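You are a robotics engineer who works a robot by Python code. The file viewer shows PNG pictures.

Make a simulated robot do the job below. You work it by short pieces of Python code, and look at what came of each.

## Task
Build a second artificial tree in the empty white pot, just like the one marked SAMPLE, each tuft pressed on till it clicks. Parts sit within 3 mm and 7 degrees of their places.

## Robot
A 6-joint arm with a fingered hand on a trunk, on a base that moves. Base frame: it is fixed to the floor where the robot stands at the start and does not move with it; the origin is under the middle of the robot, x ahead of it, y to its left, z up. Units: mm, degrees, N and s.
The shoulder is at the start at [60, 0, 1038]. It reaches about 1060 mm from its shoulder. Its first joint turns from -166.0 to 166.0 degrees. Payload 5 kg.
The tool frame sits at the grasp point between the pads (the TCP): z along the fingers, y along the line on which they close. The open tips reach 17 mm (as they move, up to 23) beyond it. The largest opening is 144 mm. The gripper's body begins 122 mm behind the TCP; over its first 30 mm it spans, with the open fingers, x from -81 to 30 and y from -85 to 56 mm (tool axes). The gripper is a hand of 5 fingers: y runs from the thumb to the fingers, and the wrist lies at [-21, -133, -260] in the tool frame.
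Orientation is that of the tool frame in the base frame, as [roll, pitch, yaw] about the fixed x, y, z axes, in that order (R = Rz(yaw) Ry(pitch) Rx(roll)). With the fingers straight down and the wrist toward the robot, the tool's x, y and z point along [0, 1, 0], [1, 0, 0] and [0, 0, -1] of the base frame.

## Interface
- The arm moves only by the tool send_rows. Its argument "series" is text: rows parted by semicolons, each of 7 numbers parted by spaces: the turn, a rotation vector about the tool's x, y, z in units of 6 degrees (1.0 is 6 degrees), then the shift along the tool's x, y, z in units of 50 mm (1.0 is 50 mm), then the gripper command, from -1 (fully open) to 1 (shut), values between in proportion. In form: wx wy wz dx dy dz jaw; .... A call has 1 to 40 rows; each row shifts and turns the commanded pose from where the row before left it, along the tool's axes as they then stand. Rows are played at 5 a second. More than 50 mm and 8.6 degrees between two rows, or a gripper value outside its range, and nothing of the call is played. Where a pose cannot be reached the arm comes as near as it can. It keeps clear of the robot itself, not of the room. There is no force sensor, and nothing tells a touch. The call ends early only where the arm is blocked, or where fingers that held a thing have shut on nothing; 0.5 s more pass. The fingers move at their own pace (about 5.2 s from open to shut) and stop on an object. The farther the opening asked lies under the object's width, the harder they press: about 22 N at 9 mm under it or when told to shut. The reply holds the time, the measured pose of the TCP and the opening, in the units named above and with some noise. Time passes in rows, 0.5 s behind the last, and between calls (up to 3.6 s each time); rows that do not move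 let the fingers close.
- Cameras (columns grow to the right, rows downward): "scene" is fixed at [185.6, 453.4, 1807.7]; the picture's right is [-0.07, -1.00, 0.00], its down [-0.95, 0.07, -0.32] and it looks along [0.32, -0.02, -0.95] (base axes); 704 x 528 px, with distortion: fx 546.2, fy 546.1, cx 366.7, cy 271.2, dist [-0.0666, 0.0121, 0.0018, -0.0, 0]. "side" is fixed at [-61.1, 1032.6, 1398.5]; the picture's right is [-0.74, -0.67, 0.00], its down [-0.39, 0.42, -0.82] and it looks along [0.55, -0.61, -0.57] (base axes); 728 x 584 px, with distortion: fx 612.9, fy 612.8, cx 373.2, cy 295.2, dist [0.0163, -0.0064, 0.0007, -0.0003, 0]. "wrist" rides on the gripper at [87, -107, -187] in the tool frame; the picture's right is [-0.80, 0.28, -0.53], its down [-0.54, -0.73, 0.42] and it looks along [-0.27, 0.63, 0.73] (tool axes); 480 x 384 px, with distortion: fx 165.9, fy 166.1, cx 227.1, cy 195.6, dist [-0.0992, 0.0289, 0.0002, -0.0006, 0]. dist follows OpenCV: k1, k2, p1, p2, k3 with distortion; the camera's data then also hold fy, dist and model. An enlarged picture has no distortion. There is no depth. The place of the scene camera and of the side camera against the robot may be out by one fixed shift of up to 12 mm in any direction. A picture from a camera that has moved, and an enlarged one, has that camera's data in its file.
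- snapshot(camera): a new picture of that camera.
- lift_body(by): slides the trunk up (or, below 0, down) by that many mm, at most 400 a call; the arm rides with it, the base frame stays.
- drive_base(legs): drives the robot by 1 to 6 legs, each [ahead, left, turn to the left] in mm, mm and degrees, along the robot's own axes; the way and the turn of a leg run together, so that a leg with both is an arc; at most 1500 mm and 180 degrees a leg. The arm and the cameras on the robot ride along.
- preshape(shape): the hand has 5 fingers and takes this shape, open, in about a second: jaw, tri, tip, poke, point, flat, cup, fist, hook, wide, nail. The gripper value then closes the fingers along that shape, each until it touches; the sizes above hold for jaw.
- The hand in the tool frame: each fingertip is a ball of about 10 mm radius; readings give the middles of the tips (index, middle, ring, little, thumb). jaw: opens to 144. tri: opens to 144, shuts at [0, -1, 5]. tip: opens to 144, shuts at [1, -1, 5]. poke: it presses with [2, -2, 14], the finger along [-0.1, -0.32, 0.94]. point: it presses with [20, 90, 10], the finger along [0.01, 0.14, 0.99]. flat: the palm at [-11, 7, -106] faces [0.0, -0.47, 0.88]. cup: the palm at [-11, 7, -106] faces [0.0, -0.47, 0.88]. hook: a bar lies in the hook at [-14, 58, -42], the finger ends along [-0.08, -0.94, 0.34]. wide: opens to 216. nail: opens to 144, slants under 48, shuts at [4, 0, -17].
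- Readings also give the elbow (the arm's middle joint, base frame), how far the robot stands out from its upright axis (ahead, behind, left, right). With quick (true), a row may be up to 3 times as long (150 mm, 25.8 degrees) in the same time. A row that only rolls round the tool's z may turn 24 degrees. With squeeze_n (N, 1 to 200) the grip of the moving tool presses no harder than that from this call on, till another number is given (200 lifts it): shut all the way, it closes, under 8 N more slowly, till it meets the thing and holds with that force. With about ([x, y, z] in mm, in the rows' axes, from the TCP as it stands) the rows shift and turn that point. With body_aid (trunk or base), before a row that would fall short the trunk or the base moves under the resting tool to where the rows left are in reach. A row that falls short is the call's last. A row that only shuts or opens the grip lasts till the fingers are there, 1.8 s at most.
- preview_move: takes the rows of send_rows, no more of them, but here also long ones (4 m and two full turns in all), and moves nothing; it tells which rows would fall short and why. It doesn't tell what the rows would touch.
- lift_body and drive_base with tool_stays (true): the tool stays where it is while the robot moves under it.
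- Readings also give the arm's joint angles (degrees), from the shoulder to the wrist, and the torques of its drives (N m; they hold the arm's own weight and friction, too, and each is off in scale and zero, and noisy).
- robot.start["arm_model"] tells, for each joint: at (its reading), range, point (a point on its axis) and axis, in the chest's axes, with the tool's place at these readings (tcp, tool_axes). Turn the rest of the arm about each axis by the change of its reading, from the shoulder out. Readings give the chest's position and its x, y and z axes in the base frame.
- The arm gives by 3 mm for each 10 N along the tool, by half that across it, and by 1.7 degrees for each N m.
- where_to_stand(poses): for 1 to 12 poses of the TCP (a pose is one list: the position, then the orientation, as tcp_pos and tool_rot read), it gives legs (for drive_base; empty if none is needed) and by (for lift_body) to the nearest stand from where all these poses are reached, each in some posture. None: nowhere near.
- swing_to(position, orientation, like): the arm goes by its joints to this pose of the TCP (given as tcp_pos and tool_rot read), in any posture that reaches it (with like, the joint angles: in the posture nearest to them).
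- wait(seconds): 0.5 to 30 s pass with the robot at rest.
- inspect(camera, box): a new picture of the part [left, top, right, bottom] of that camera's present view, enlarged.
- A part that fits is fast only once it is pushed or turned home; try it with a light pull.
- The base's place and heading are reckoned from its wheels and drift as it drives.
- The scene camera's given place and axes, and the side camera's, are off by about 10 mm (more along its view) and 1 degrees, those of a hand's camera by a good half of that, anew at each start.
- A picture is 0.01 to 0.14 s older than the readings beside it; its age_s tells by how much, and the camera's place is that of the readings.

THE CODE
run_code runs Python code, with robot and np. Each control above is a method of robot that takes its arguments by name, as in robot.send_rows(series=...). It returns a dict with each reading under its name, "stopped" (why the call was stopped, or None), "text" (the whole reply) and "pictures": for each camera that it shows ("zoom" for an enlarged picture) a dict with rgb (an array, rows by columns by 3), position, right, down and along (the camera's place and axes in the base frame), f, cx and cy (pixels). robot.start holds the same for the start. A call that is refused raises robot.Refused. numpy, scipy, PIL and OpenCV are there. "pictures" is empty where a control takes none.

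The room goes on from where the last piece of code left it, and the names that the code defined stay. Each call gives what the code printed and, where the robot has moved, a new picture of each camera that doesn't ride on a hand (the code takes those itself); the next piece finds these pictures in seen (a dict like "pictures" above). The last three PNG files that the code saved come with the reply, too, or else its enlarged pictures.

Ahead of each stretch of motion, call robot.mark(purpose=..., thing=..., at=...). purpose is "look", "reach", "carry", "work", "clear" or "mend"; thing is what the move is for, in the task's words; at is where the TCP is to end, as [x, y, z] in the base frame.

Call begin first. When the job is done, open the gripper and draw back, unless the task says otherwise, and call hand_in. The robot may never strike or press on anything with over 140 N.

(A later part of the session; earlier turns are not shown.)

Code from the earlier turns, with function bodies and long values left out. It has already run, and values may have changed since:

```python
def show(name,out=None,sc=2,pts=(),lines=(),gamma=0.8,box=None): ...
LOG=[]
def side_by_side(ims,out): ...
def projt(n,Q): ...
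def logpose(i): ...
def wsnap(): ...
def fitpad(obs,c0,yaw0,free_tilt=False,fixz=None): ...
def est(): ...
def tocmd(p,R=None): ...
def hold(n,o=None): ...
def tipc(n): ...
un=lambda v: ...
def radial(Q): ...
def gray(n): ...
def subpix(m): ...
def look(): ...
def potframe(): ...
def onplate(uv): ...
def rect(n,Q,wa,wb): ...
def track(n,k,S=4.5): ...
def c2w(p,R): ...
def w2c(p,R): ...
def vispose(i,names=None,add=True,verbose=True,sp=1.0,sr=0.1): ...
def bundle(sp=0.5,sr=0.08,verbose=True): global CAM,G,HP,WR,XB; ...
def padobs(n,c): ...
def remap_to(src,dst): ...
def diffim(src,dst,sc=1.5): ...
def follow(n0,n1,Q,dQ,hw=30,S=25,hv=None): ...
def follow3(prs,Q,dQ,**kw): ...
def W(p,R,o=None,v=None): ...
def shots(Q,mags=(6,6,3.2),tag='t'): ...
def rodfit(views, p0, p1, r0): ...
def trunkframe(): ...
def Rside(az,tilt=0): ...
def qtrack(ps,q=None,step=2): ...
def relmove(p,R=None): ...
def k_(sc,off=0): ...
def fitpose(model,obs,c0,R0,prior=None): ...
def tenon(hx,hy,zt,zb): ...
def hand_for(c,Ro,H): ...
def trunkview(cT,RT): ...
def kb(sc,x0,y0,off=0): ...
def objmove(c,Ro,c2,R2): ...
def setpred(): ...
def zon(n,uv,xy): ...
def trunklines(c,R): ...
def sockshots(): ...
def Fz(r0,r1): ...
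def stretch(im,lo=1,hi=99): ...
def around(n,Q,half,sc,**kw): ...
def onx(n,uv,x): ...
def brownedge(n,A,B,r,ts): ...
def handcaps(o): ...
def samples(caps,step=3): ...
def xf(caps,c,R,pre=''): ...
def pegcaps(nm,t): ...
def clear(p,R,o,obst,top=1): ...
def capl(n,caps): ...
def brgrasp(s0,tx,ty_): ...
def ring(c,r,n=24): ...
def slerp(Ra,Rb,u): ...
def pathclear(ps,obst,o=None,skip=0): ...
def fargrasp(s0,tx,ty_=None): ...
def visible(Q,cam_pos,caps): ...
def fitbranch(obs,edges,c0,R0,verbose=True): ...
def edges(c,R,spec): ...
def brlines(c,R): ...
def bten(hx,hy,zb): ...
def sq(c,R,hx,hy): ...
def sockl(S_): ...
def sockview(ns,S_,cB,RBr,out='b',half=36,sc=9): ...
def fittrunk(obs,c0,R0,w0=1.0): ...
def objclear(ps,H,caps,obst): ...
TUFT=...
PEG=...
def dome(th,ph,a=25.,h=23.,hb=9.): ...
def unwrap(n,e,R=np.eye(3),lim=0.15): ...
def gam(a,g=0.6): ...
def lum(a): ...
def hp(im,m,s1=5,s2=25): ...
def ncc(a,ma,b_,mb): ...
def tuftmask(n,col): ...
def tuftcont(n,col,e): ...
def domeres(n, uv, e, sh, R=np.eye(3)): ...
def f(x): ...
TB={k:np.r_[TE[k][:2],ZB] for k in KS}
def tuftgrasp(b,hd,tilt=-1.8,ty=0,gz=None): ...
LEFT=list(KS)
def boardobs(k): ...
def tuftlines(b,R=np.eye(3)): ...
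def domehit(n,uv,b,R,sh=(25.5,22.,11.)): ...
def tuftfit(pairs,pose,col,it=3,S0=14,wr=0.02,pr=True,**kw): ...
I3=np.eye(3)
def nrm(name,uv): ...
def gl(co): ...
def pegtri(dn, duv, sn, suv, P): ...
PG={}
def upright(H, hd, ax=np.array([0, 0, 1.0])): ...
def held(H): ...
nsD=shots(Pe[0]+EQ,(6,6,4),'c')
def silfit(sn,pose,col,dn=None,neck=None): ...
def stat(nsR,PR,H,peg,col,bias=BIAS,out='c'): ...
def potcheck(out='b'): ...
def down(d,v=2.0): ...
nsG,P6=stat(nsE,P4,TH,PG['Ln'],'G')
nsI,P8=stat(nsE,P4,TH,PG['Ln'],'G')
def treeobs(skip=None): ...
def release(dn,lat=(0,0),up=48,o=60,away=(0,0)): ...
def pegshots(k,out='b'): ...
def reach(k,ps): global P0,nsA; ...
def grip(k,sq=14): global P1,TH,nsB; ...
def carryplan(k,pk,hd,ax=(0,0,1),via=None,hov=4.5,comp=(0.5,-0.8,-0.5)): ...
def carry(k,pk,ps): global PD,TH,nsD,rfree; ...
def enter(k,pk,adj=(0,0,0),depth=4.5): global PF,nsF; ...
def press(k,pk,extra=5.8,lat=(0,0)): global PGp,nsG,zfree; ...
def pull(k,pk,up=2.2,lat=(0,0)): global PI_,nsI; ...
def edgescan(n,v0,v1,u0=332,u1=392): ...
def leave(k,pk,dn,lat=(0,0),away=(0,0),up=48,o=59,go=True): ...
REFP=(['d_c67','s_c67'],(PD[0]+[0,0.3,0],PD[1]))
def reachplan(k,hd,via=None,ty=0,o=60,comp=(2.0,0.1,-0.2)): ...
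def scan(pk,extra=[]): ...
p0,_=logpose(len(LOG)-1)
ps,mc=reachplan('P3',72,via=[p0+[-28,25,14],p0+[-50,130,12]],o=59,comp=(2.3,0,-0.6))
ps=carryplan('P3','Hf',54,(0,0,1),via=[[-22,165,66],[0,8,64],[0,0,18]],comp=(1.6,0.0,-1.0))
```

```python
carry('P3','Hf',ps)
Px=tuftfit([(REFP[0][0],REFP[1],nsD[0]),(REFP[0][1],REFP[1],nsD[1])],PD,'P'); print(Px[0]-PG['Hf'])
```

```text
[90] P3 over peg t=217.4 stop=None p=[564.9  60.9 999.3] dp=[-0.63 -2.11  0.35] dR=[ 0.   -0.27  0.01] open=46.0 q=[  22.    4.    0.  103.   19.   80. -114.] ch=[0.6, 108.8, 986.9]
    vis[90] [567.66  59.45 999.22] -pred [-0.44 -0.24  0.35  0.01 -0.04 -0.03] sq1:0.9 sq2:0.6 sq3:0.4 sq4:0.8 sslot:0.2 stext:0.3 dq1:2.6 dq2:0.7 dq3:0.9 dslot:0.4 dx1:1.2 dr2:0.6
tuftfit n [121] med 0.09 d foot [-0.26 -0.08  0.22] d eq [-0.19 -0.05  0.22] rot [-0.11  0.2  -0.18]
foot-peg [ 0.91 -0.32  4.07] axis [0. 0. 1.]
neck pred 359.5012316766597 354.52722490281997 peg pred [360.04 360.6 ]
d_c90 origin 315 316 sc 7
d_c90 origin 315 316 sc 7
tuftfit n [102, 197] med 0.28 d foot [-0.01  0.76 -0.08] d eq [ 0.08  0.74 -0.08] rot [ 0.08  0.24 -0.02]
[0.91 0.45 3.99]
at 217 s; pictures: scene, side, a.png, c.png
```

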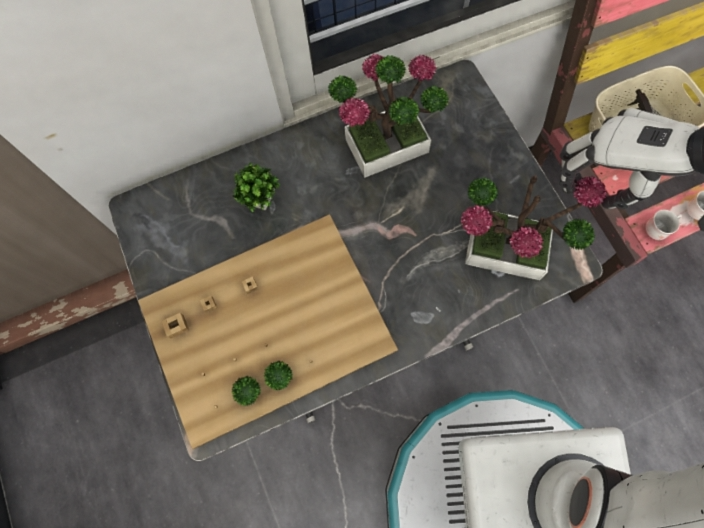

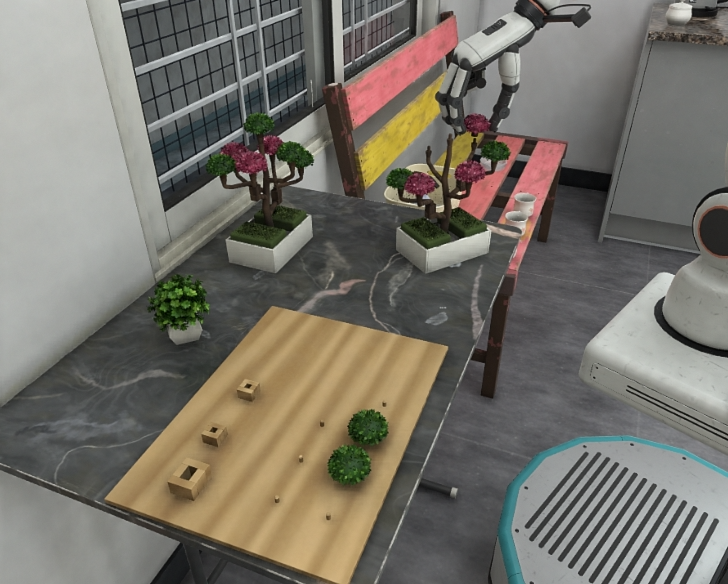

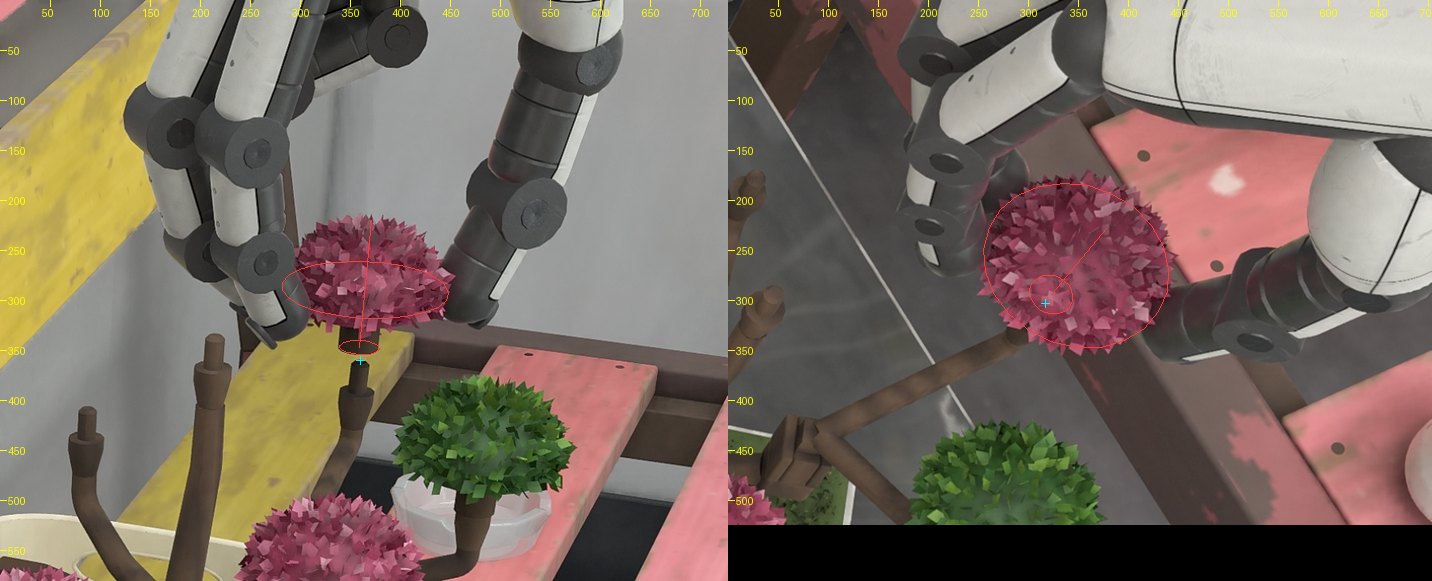

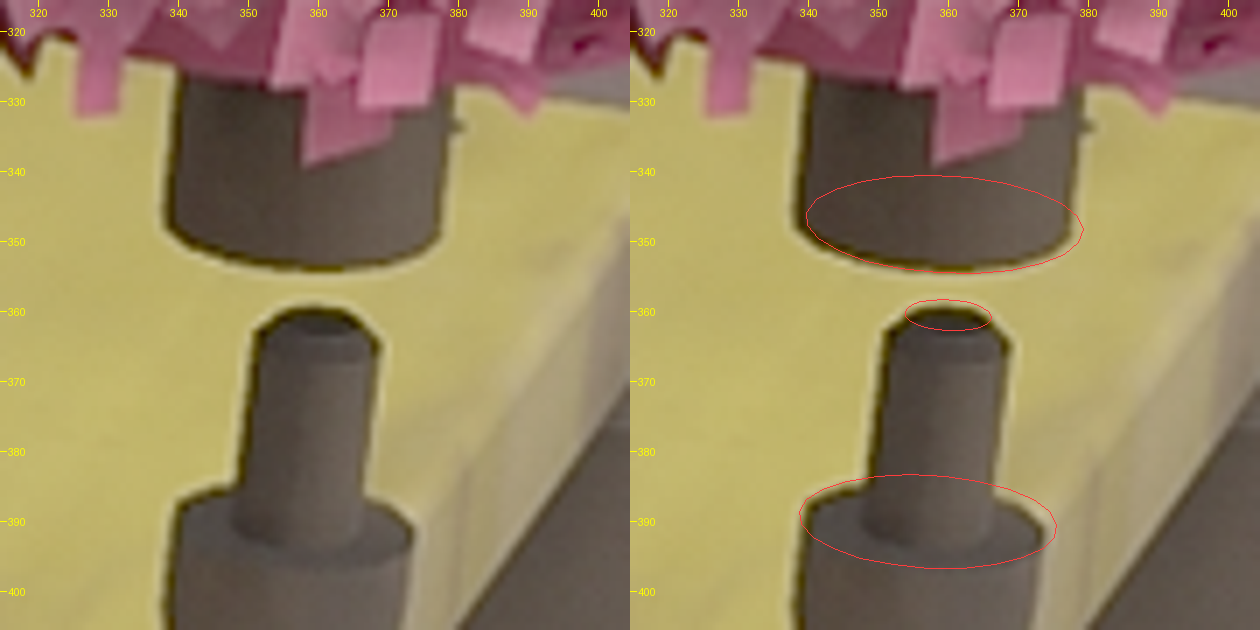

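```python
enter('P3','Hf',(0.0,0.95,0.0))
```

```text
[91] P3 enter t=218.5 stop=None p=[565.   58.1 991.8] dp=[ 0.4  -4.28  1.42] dR=[-0.05 -0.35  0.01] open=46.0 q=[  22.    5.    0.  104.   20.   80. -115.] ch=[0.6, 108.7, 986.8]
    vis[91] [566.61  57.64 991.36] -pred [-0.56 -1.41  1.06  0.03 -0.04 -0.03] sq1:0.8 sq2:0.7 sq3:0.3 sq4:0.8 sslot:0.2 stext:0.3 dq1:2.8 dq2:0.5 dq3:0.9 dslot:0.5 dx1:1.0 dr2:0.4
F [-1.56 -0.82  1.34]
hand says [-0.14 -2.12 -3.78]
tuftfit n [104, 195] med 0.06 d foot [-0.04 -0.09 -0.08] d eq [-0.03 -0.11 -0.08] rot [0.08 0.03 0.07]
tuft foot [-0.17 -2.21 -3.87] axis [0. 0. 1.]
d_c91 origin 307 309 sc 6
at 218 s; pictures: scene, side, c.png
```

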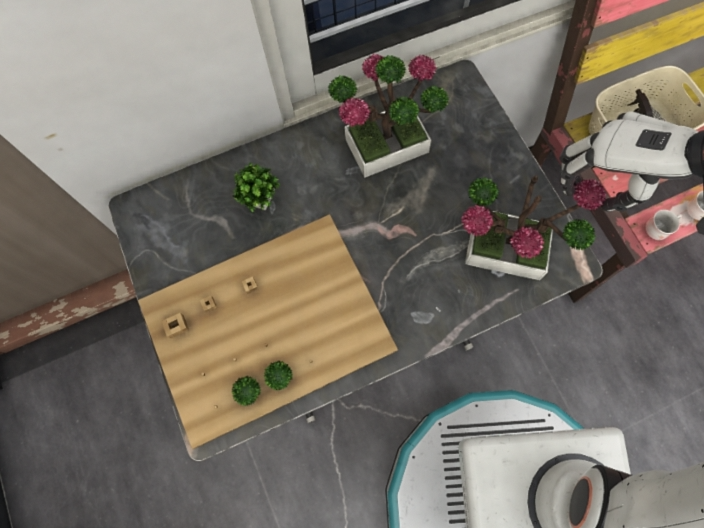

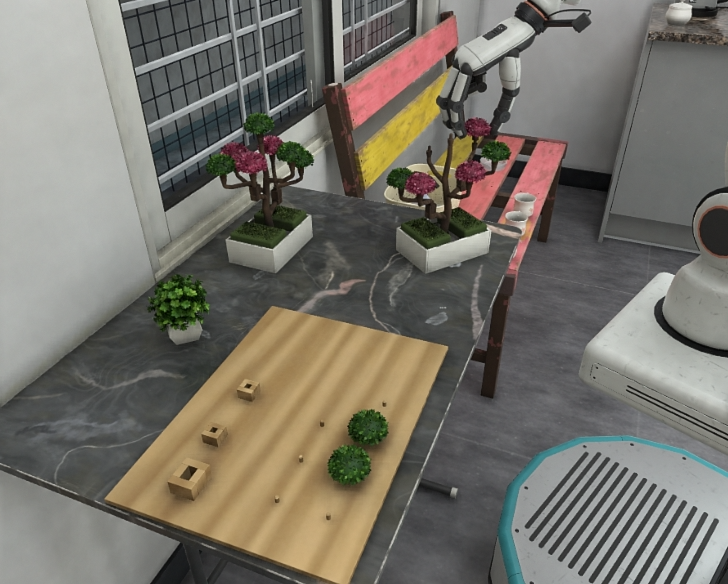

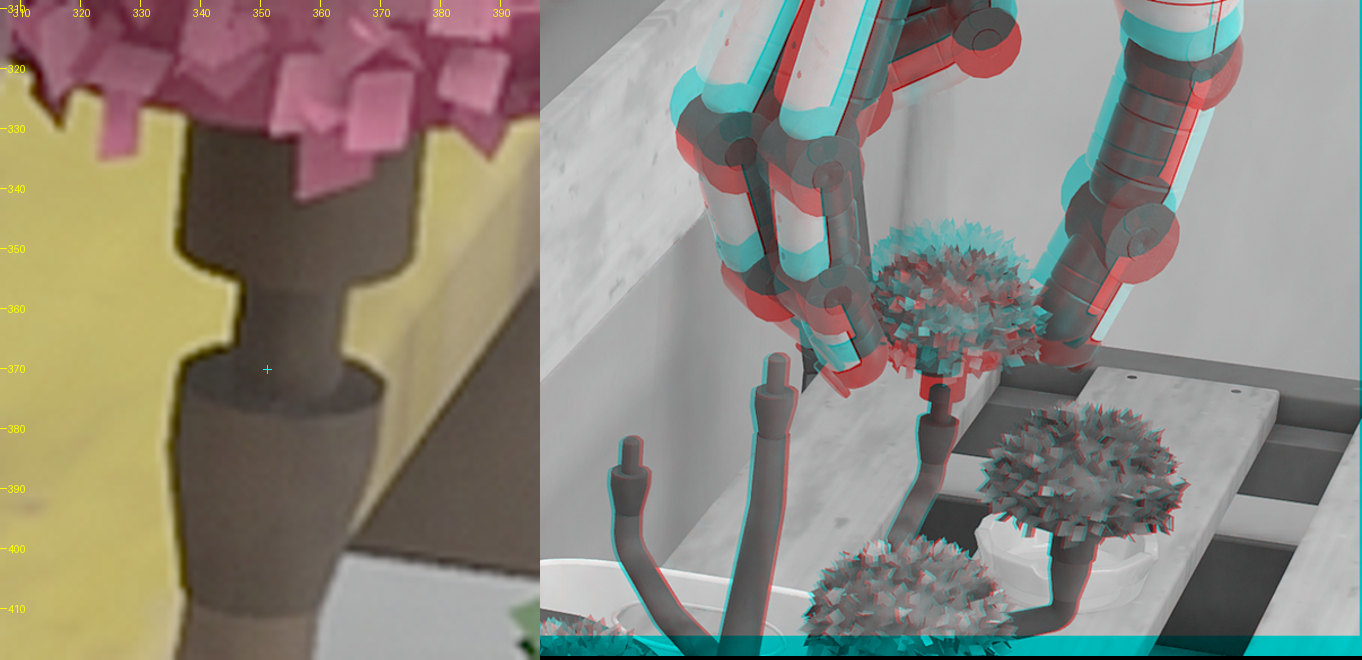

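```python
press('P3','Hf',extra=7.0,lat=(0.2,-0.9))
```

```text
[92] P3 press t=219.9 stop=None p=[564.5  57.4 980.9] dp=[-0.29 -4.09  3.65] dR=[ 0.03 -0.41  0.01] open=46.9 q=[  22.    5.    0.  105.   21.   78. -116.] ch=[0.4, 108.6, 986.9]
    vis[92] [566.63  56.26 980.27] -pred [-0.74 -1.89  3.11  0.06 -0.09 -0.03] sq1:0.6 sq2:0.9 sq3:0.3 sq4:0.8 sslot:0.2 stext:0.3 dq1:2.6 dq2:0.5 dq3:1.0 dslot:0.3 dx1:1.5 dr2:0.4
F [-0.38 -2.76  6.04]
hand says [ -0.09  -3.49 -14.87]
tuftfit n [97, 185] med 0.09 d foot [0.22 0.09 0.64] d eq [ 0.45 -0.54  0.63] rot [ 1.86  0.71 -0.5 ]
tuft foot [  0.12  -3.39 -14.23] axis [ 0.01 -0.03  1.  ]
d_c92 origin 310 276 sc 6
at 220 s; pictures: scene, side, c.png, b.png
```

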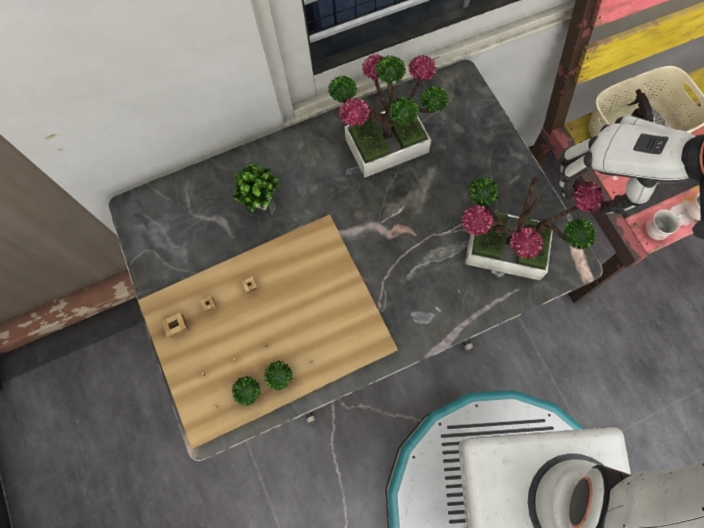

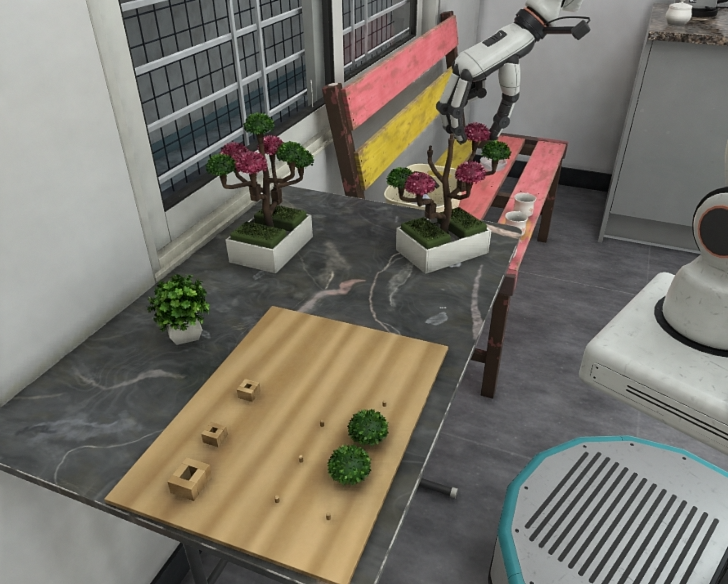

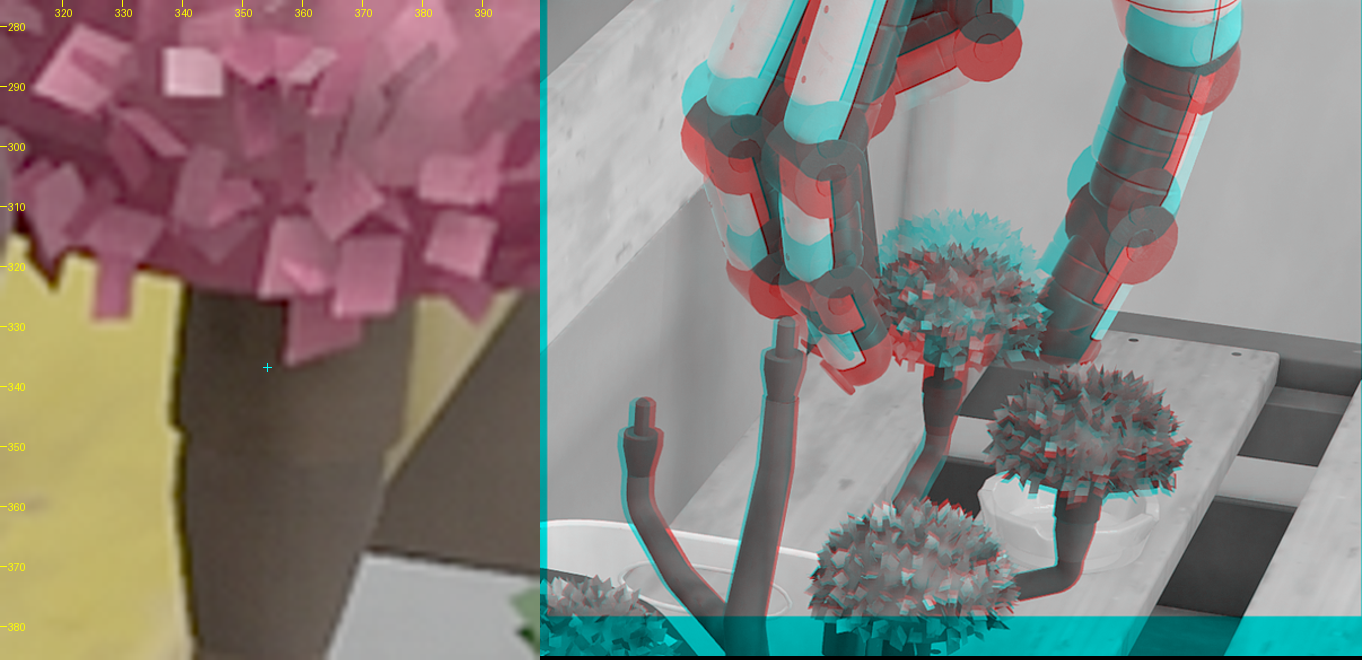

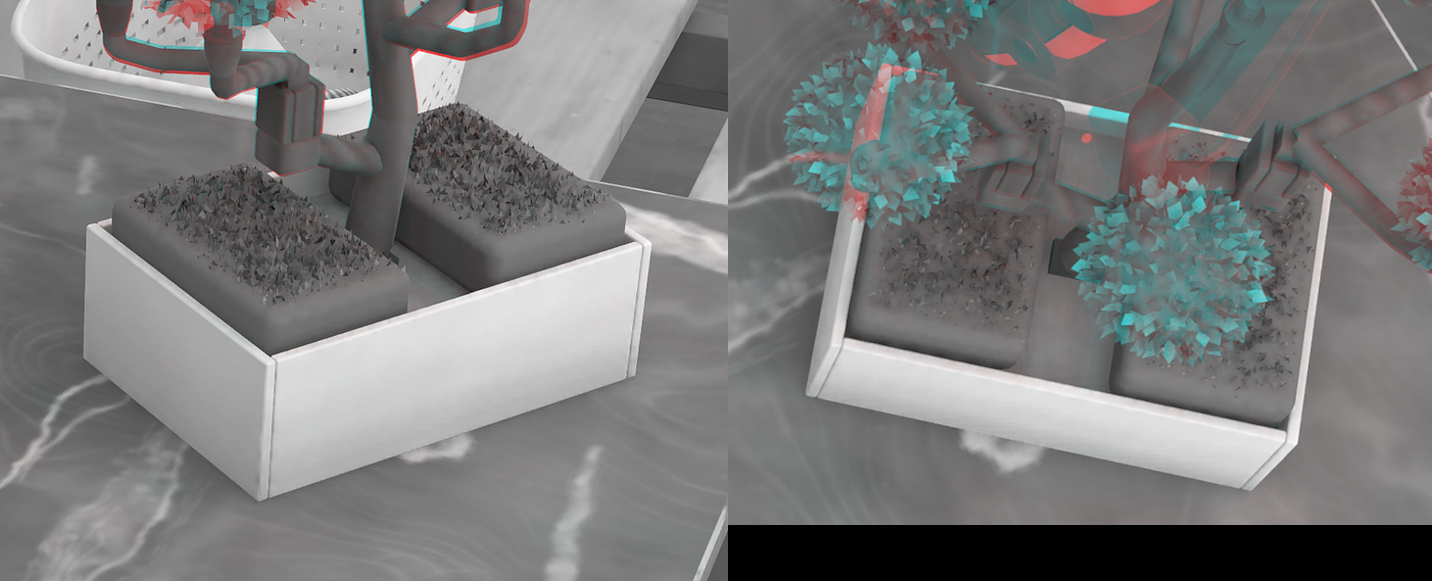

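```python
pull('P3','Hf',up=1.6)
side_by_side([show(n,False,sc=8,gamma=0.45,box=(325,325,385,380)) for n in [nsG[0],nsI[0]]],'a')
```

```text
[93] P3 pull t=220.9 stop=None p=[565.6  59.1 988.3] dp=[ 0.81 -2.38  2.45] dR=[-0.05 -0.35  0.01] open=46.6 q=[  22.    5.    0.  104.   20.   79. -115.] ch=[0.6, 108.8, 986.8]
    vis[93] [566.61  57.72 986.03] -pred [-0.77 -0.43  0.26  0.02 -0.06 -0.04] sq1:0.8 sq2:0.7 sq3:0.4 sq4:0.8 sslot:0.2 stext:0.3 dq1:2.6 dq2:0.7 dq3:0.8 dslot:0.4 dx1:1.3 dr2:0.5
F [-0.26 -0.11  0.66]
hand says [-0.13 -2.05 -9.12]
tuftfit n [100, 190] med 0.09 d foot [ 0.36 -0.34  0.31] d eq [ 0.18 -0.53  0.31] rot [ 0.55 -0.53 -0.63]
tuft foot [ 0.23 -2.39 -8.81] axis [-0.01 -0.01  1.  ]
d_c93 origin 310 291 sc 6
at 221 s; pictures: scene, side, c.png, b.png, a.png
```

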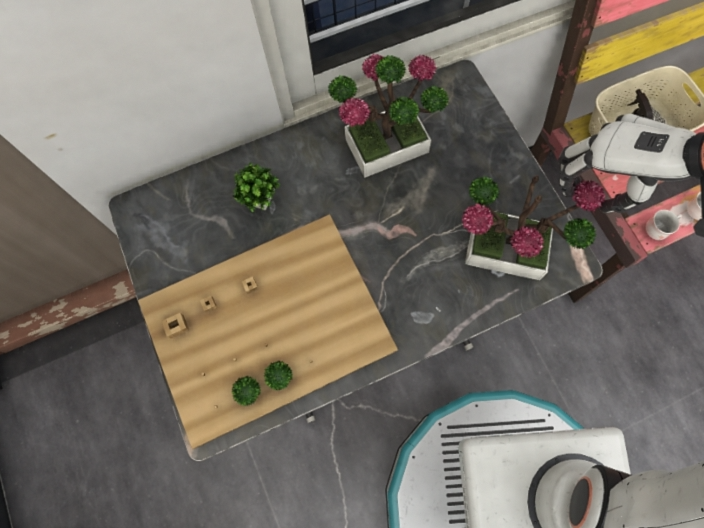

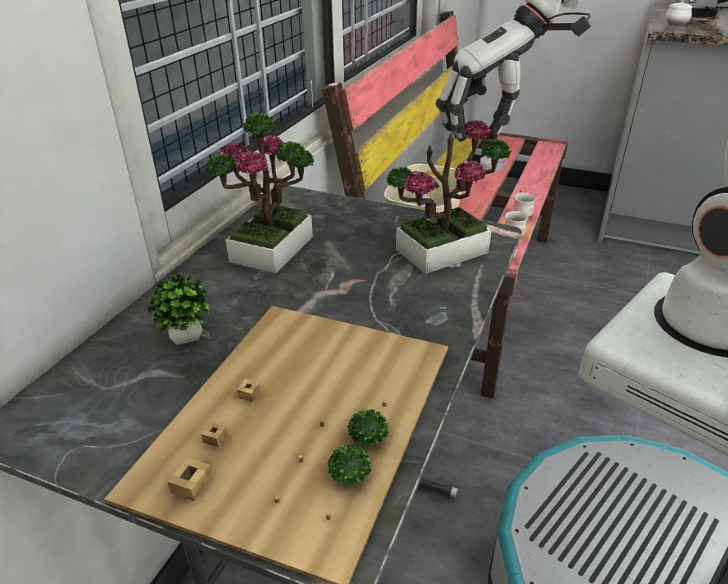

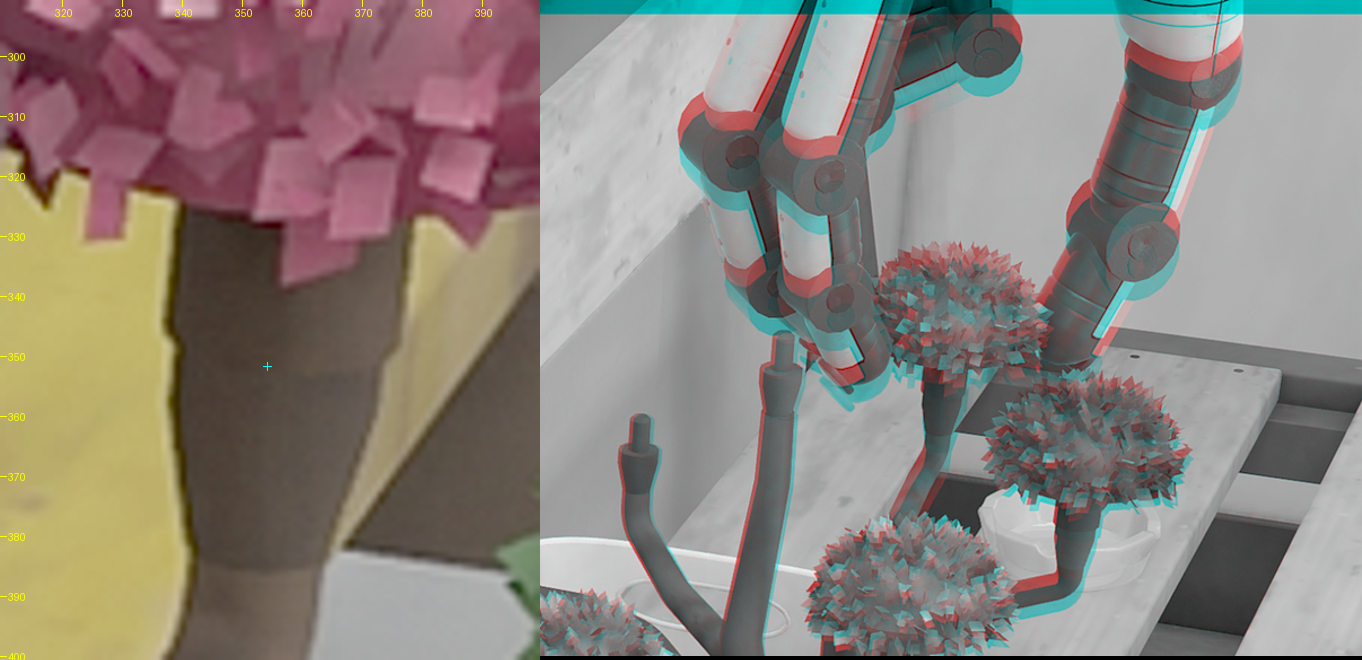

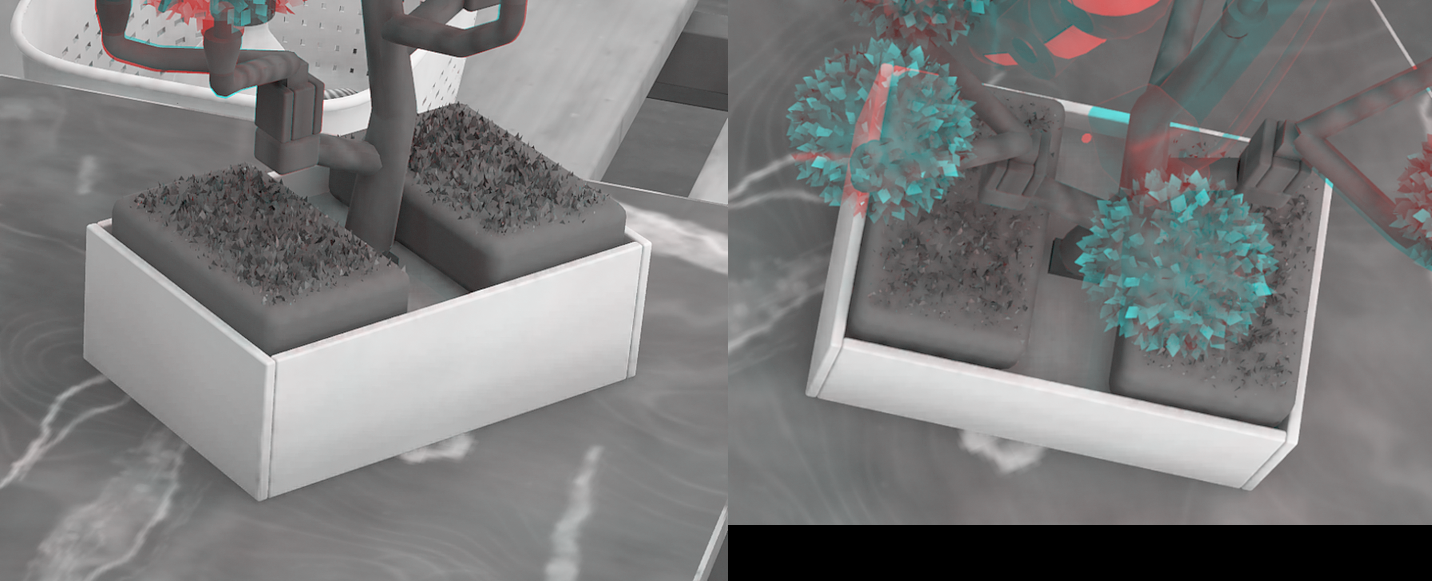

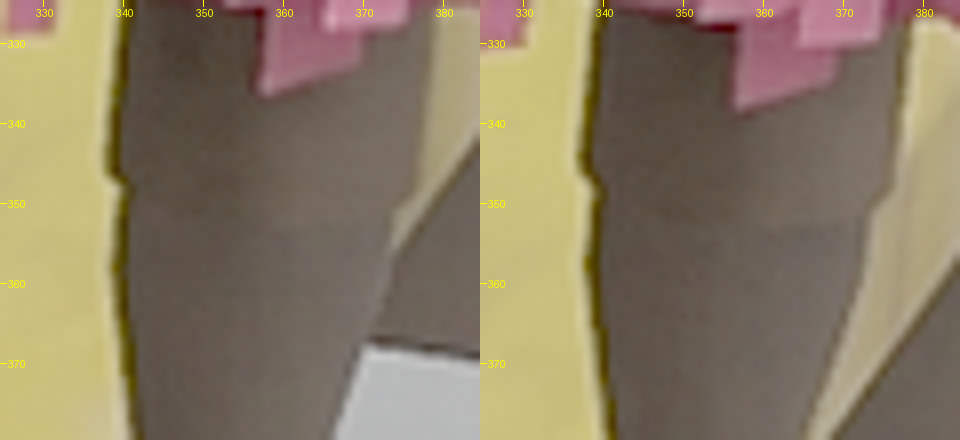

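```python
leave('P3','Hf',4.3,away=(0,0),up=56,o=59)
pegshots('tf')
```

```text
[(0, 25.5, 'th0', 'Hfarpeg'), (1, 28.1, 'th0', 'Hfarpeg')]
[94] leave P3 t=223.4 stop=None p=[ 562.9   58.1 1038. ] dp=[-1.89 -3.39  0.45] dR=[-0.14 -0.29  0.11] open=59.4 q=[  22.    3.    0.   99.   16.   85. -113.] ch=[0.5, 108.8, 986.8]
    vis[94] [ 564.9    57.81 1037.52] -pred [-2.42 -0.41  0.05  0.04 -0.12 -0.02] sq1:1.0 sq2:0.8 sq3:0.3 sq4:1.0 sslot:0.2 stext:0.3 dq1:3.0 dq2:0.7 dslot:0.3 dx1:1.2
d_tf94 origin 323 252 sc 8
s_tf94 origin 307 227 sc 8
at 223 s; pictures: scene, side, b.png, a.png
```

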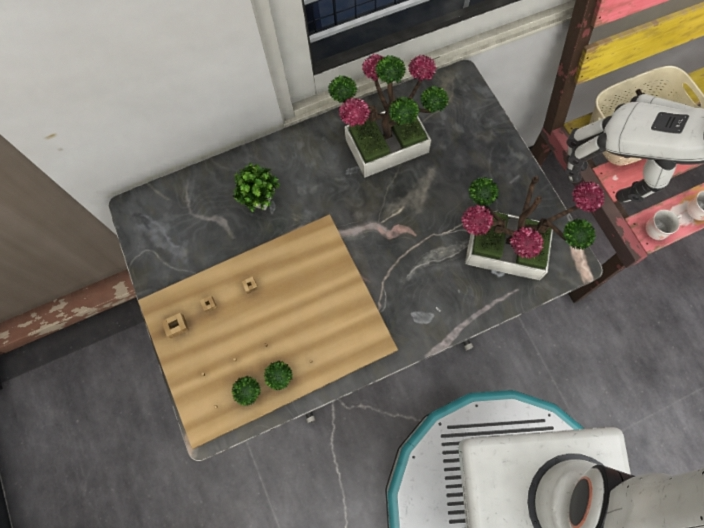

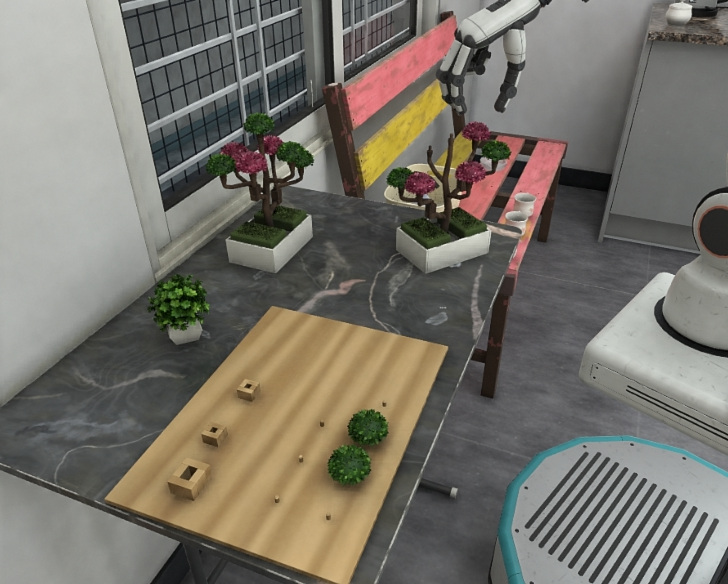

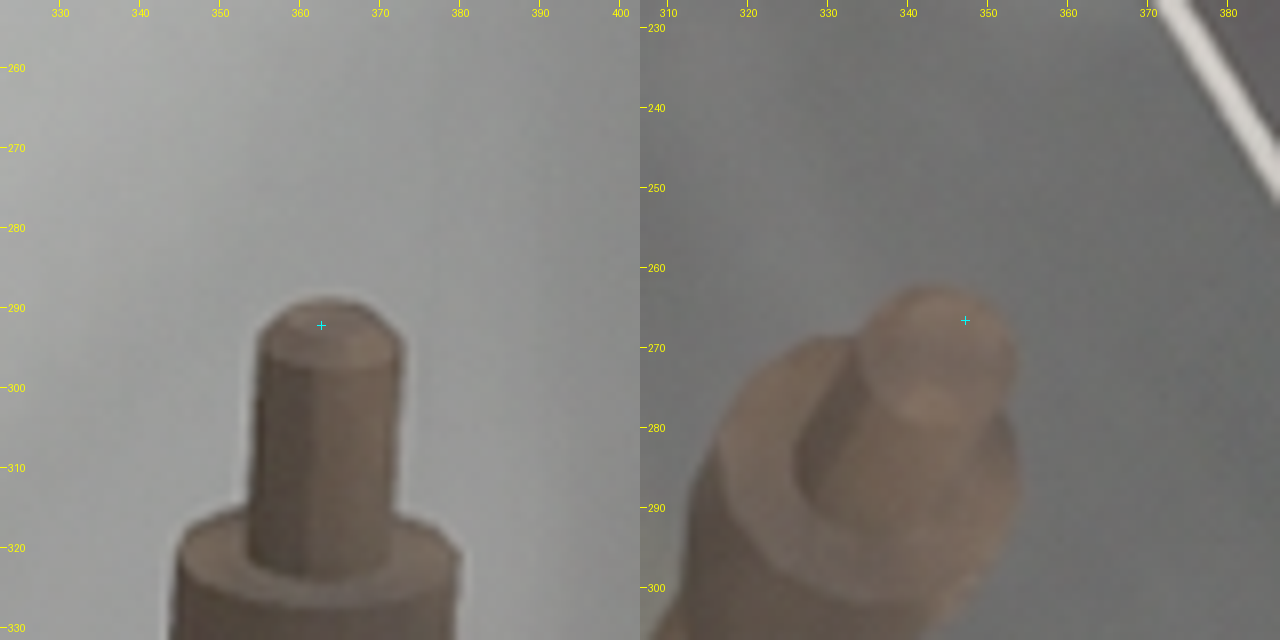

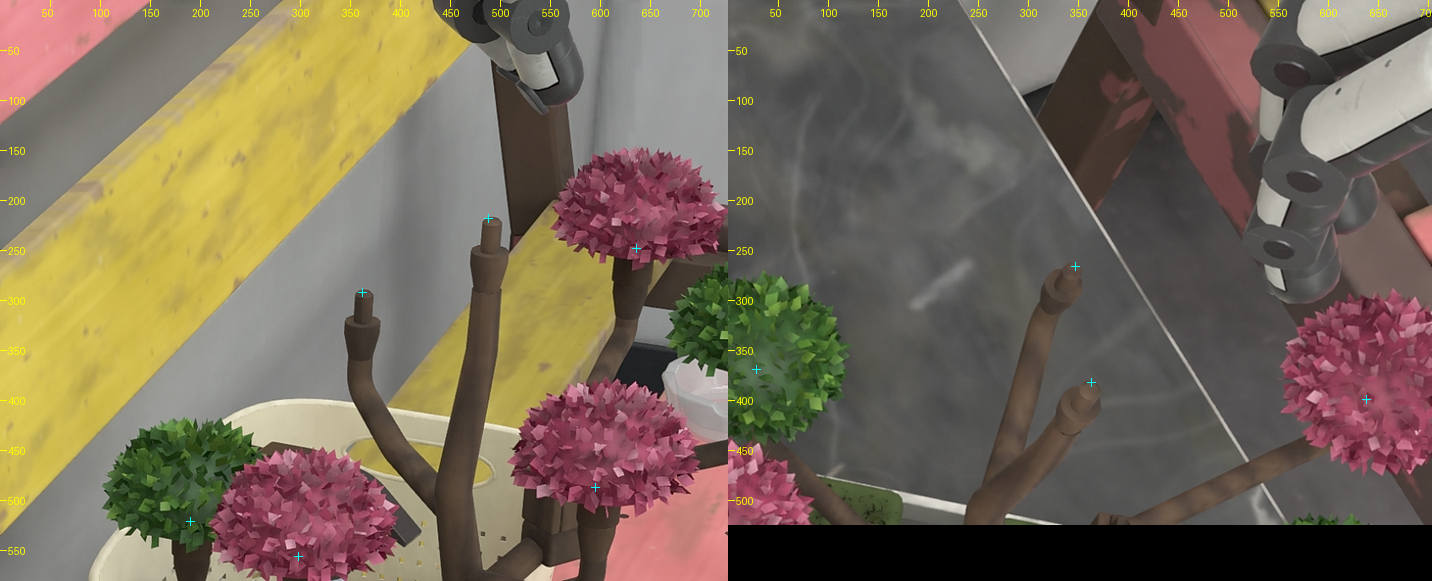

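```python
PG['tf']=pegtri('d_tf94',(363.9,288.6),'s_tf94',(343.8,270.9),PEG['tf'])
p0,_=logpose(len(LOG)-1)
ps,mc=reachplan('G2',48,via=[p0+[-22,40,14],p0+[-72,150,10]],o=59,comp=(2.2,0.4,-0.6))
qtrack(ps,step=3)
if mc>8:
    reach('G2',ps); pegshots('tf')
```

```text
peg [618.05 134.46 964.44] err 0.01 d [-1.48  1.38  1.27]
22 every row is in reach
fingertips at the last pose, as now bent (base frame): [[315.0, 722.0, 787.0], [334.0, 706.0, 787.0], [316.0, 652.0, 869.0], [327.0, 640.0, 879.0], [271.0, 654.0, 786.0]]
[(0, 34.3, 'th0', 'Hftu1'), (1, 31.2, 'idx0', 'toppeg'), (2, 28.8, 'mid0', 'toppeg'), (19, 29.1, 'th0', 'G3tu3'), (20, 23.2, 'th0', 'G3tu3'), (21, 22.9, 'th0', 'G3tu3')]
0 [ 557.   74. 1042.] [  21.    1.  101.   16.   84. -110.] 0.0 dq 3.0 wrist [ 487.  -54. 1296.]
3 [ 511.  166. 1049.] [ 10. -11. 112.  17.  76. -97.] 0.0 dq 6.0 wrist [ 439.   39. 1303.]
6 [ 465.  274. 1025.] [ -7. -19. 122.  18.  60. -76.] 0.0 dq 7.0 wrist [ 392.  149. 1280.]
9 [422. 381. 987.] [-28. -19. 128.  12.  43. -48.] 0.0 dq 10.0 wrist [ 347.  258. 1242.]
12 [378. 489. 949.] [-47. -12. 127.  -5.  30. -12.] 0.0 dq 13.0 wrist [ 302.  367. 1204.]
15 [335. 596. 911.] [-62.   1. 120. -29.  27.  25.] 0.0 dq 11.0 wrist [ 257.  475. 1167.]
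18 [300. 683. 849.] [-71.  15. 111. -47.  25.  51.] 0.0 dq 9.0 wrist [ 221.  564. 1105.]
21 [297. 688. 792.] [-71.  21. 113. -62.  20.  69.] 0.0 dq 3.0 wrist [ 219.  569. 1047.]
[95] at G2 t=228.7 stop=None p=[297.5 684.1 789.5] dp=[ 0.13 -4.12 -2.28] dR=[-0.2  -0.34 -0.2 ] open=59.0 q=[-71.  20.   0. 114. -64.  19.  71.] ch=[0.2, 111.4, 987.6]
    vis[95] [298.56 682.9  789.59] -pred [-1.56 -1.74 -1.1   0.08 -0.12 -0.06] sq1:1.6 sq2:0.5 sq3:0.5 sq4:0.3 sslot:0.1 stext:0.2 dq1:1.4 dq2:0.4 dq3:0.4 dq4:1.6 dslot:0.4 dtext:0.5 dx1:1.4 dr1:3.0 dr2:1.7
tuft in tool [1.38 0.91 3.12]
moved px 365 [-0.   -0.06]
d_tf95 origin 323 252 sc 8
s_tf95 origin 307 227 sc 8
at 229 s; pictures: scene, side, c.png, b.png, a.png
```

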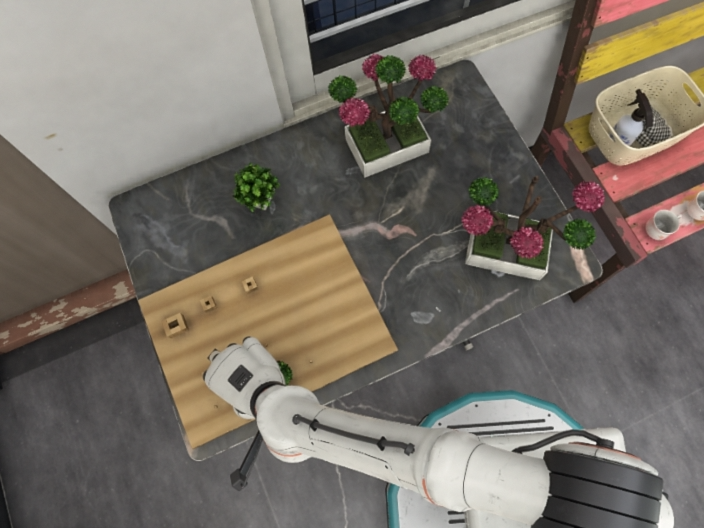

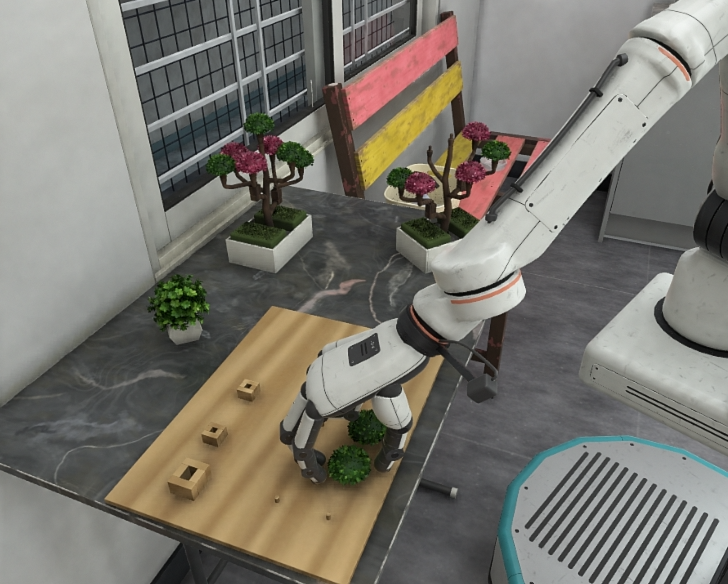

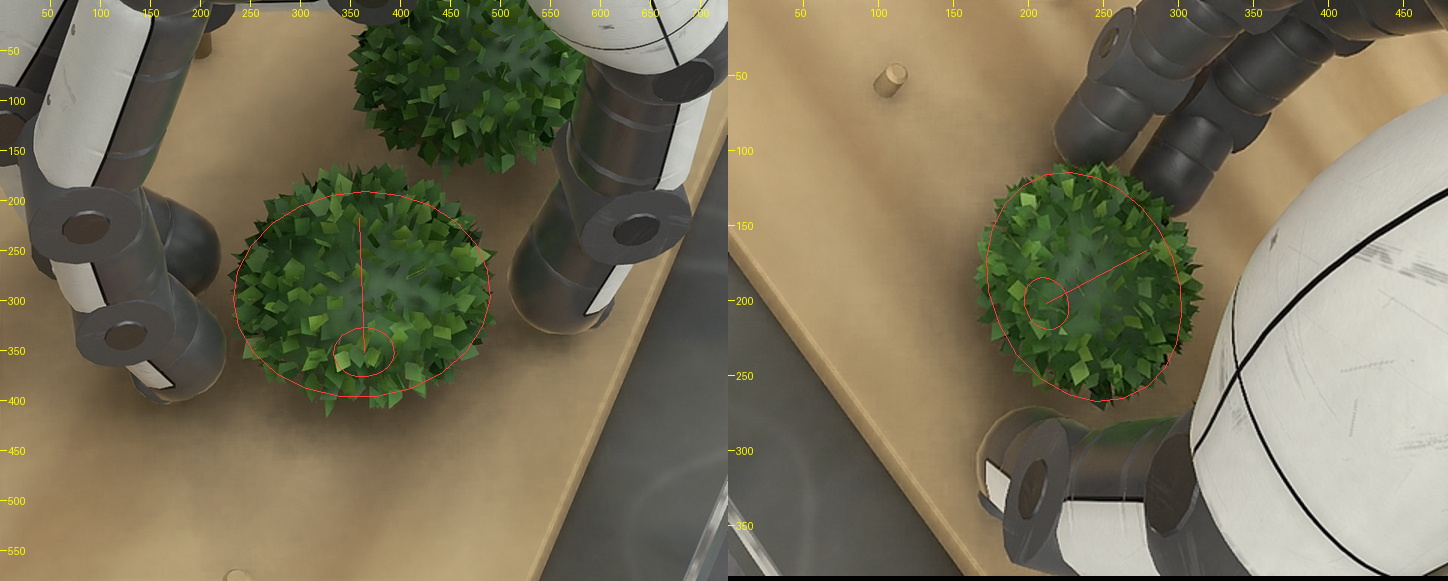

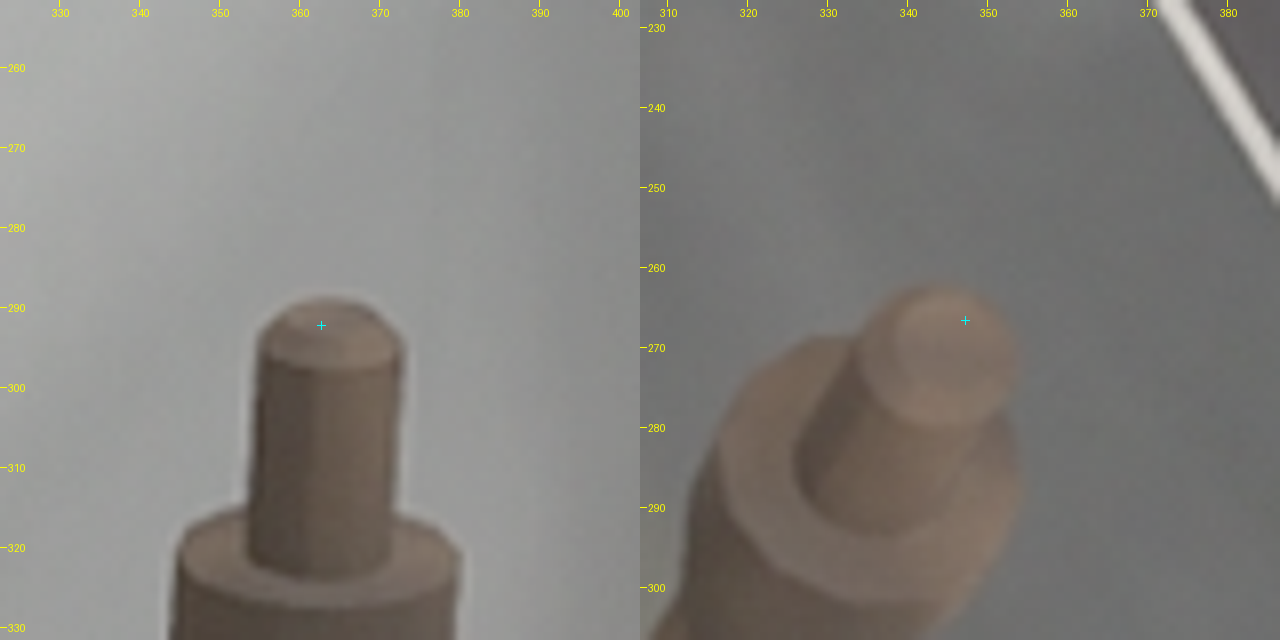

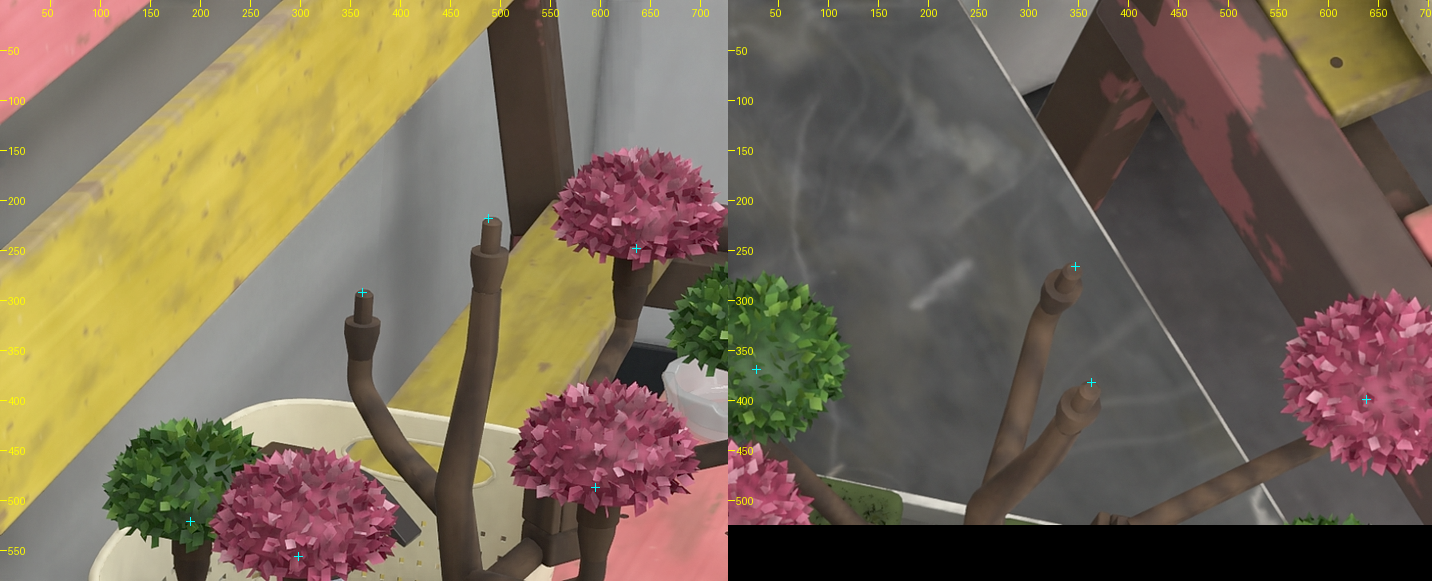

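```python
grip('G2')
ps=carryplan('G2','tf',25,(0,0,1),via=[[-8,105,58],[6,4,58],[0,0,18]],comp=(0.7,-0.2,-0.5))
```

```text
[96] grip G2 t=230.6 stop=None p=[298.  685.4 791.4] dp=[ 1.28 -4.15 -2.07] dR=[-0.12 -0.41 -0.1 ] open=46.3 q=[-71.  20.   0. 114. -63.  20.  70.] ch=[0.1, 111.4, 987.6]
    vis[96] [297.83 683.89 791.48] -pred [-1.64 -2.09 -0.9   0.1  -0.07 -0.05] sq1:1.7 sq2:0.6 sq3:0.5 sq4:0.3 sslot:0.2 stext:0.2 dq1:1.6 dq2:0.4 dq3:0.7 dq4:1.9 dslot:0.6 dtext:0.7 dx1:1.3 dr1:12.6 dr2:1.8
tuftfit n [383, 124] med 0.11 d foot [ 0.49 -0.53 -0.01] d eq [ 0.24 -0.23 -0.01] rot [-0.88 -0.74 -1.5 ]
TH [-0.55 -0.09 24.  ]
24 every row is in reach
fingertips at the last pose, as now bent (base frame): [[640.0, 159.0, 989.0], [650.0, 136.0, 990.0], [619.0, 95.0, 1082.0], [626.0, 80.0, 1090.0], [584.0, 119.0, 989.0]]
[(0, 23.6, 'th0', 'G3tu3'), (1, 24.6, 'th0', 'G3tu3'), (2, 28.9, 'th0', 'G3tu3'), (21, 27.6, 'th0', 'toppeg'), (22, 22.3, 'th0', 'topcol'), (23, 21.6, 'th0', 'topcol')]
[(0, 18.6, 'tu3', 'G3tu2'), (1, 19.6, 'tu3', 'G3tu2'), (2, 23.9, 'tu3', 'G3tu2'), (3, 37.5, 'tu3', 'G3tu2'), (4, 48.7, 'tu3', 'G3tu2'), (5, 51.1, 'neck', 'G3tu1'), (16, 58.1, 'tu2', 'Lftu1'), (19, 51.2, 'tu1', 'toppeg'), (20, 47.7, 'tu0', 'toppeg'), (21, 32.0, 'neck', 'farpeg'), (22, 11.8, 'neck', 'farpeg'), (23, 3.1, 'neck', 'farpeg')]
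at 231 s; pictures: scene, side, a.png
```

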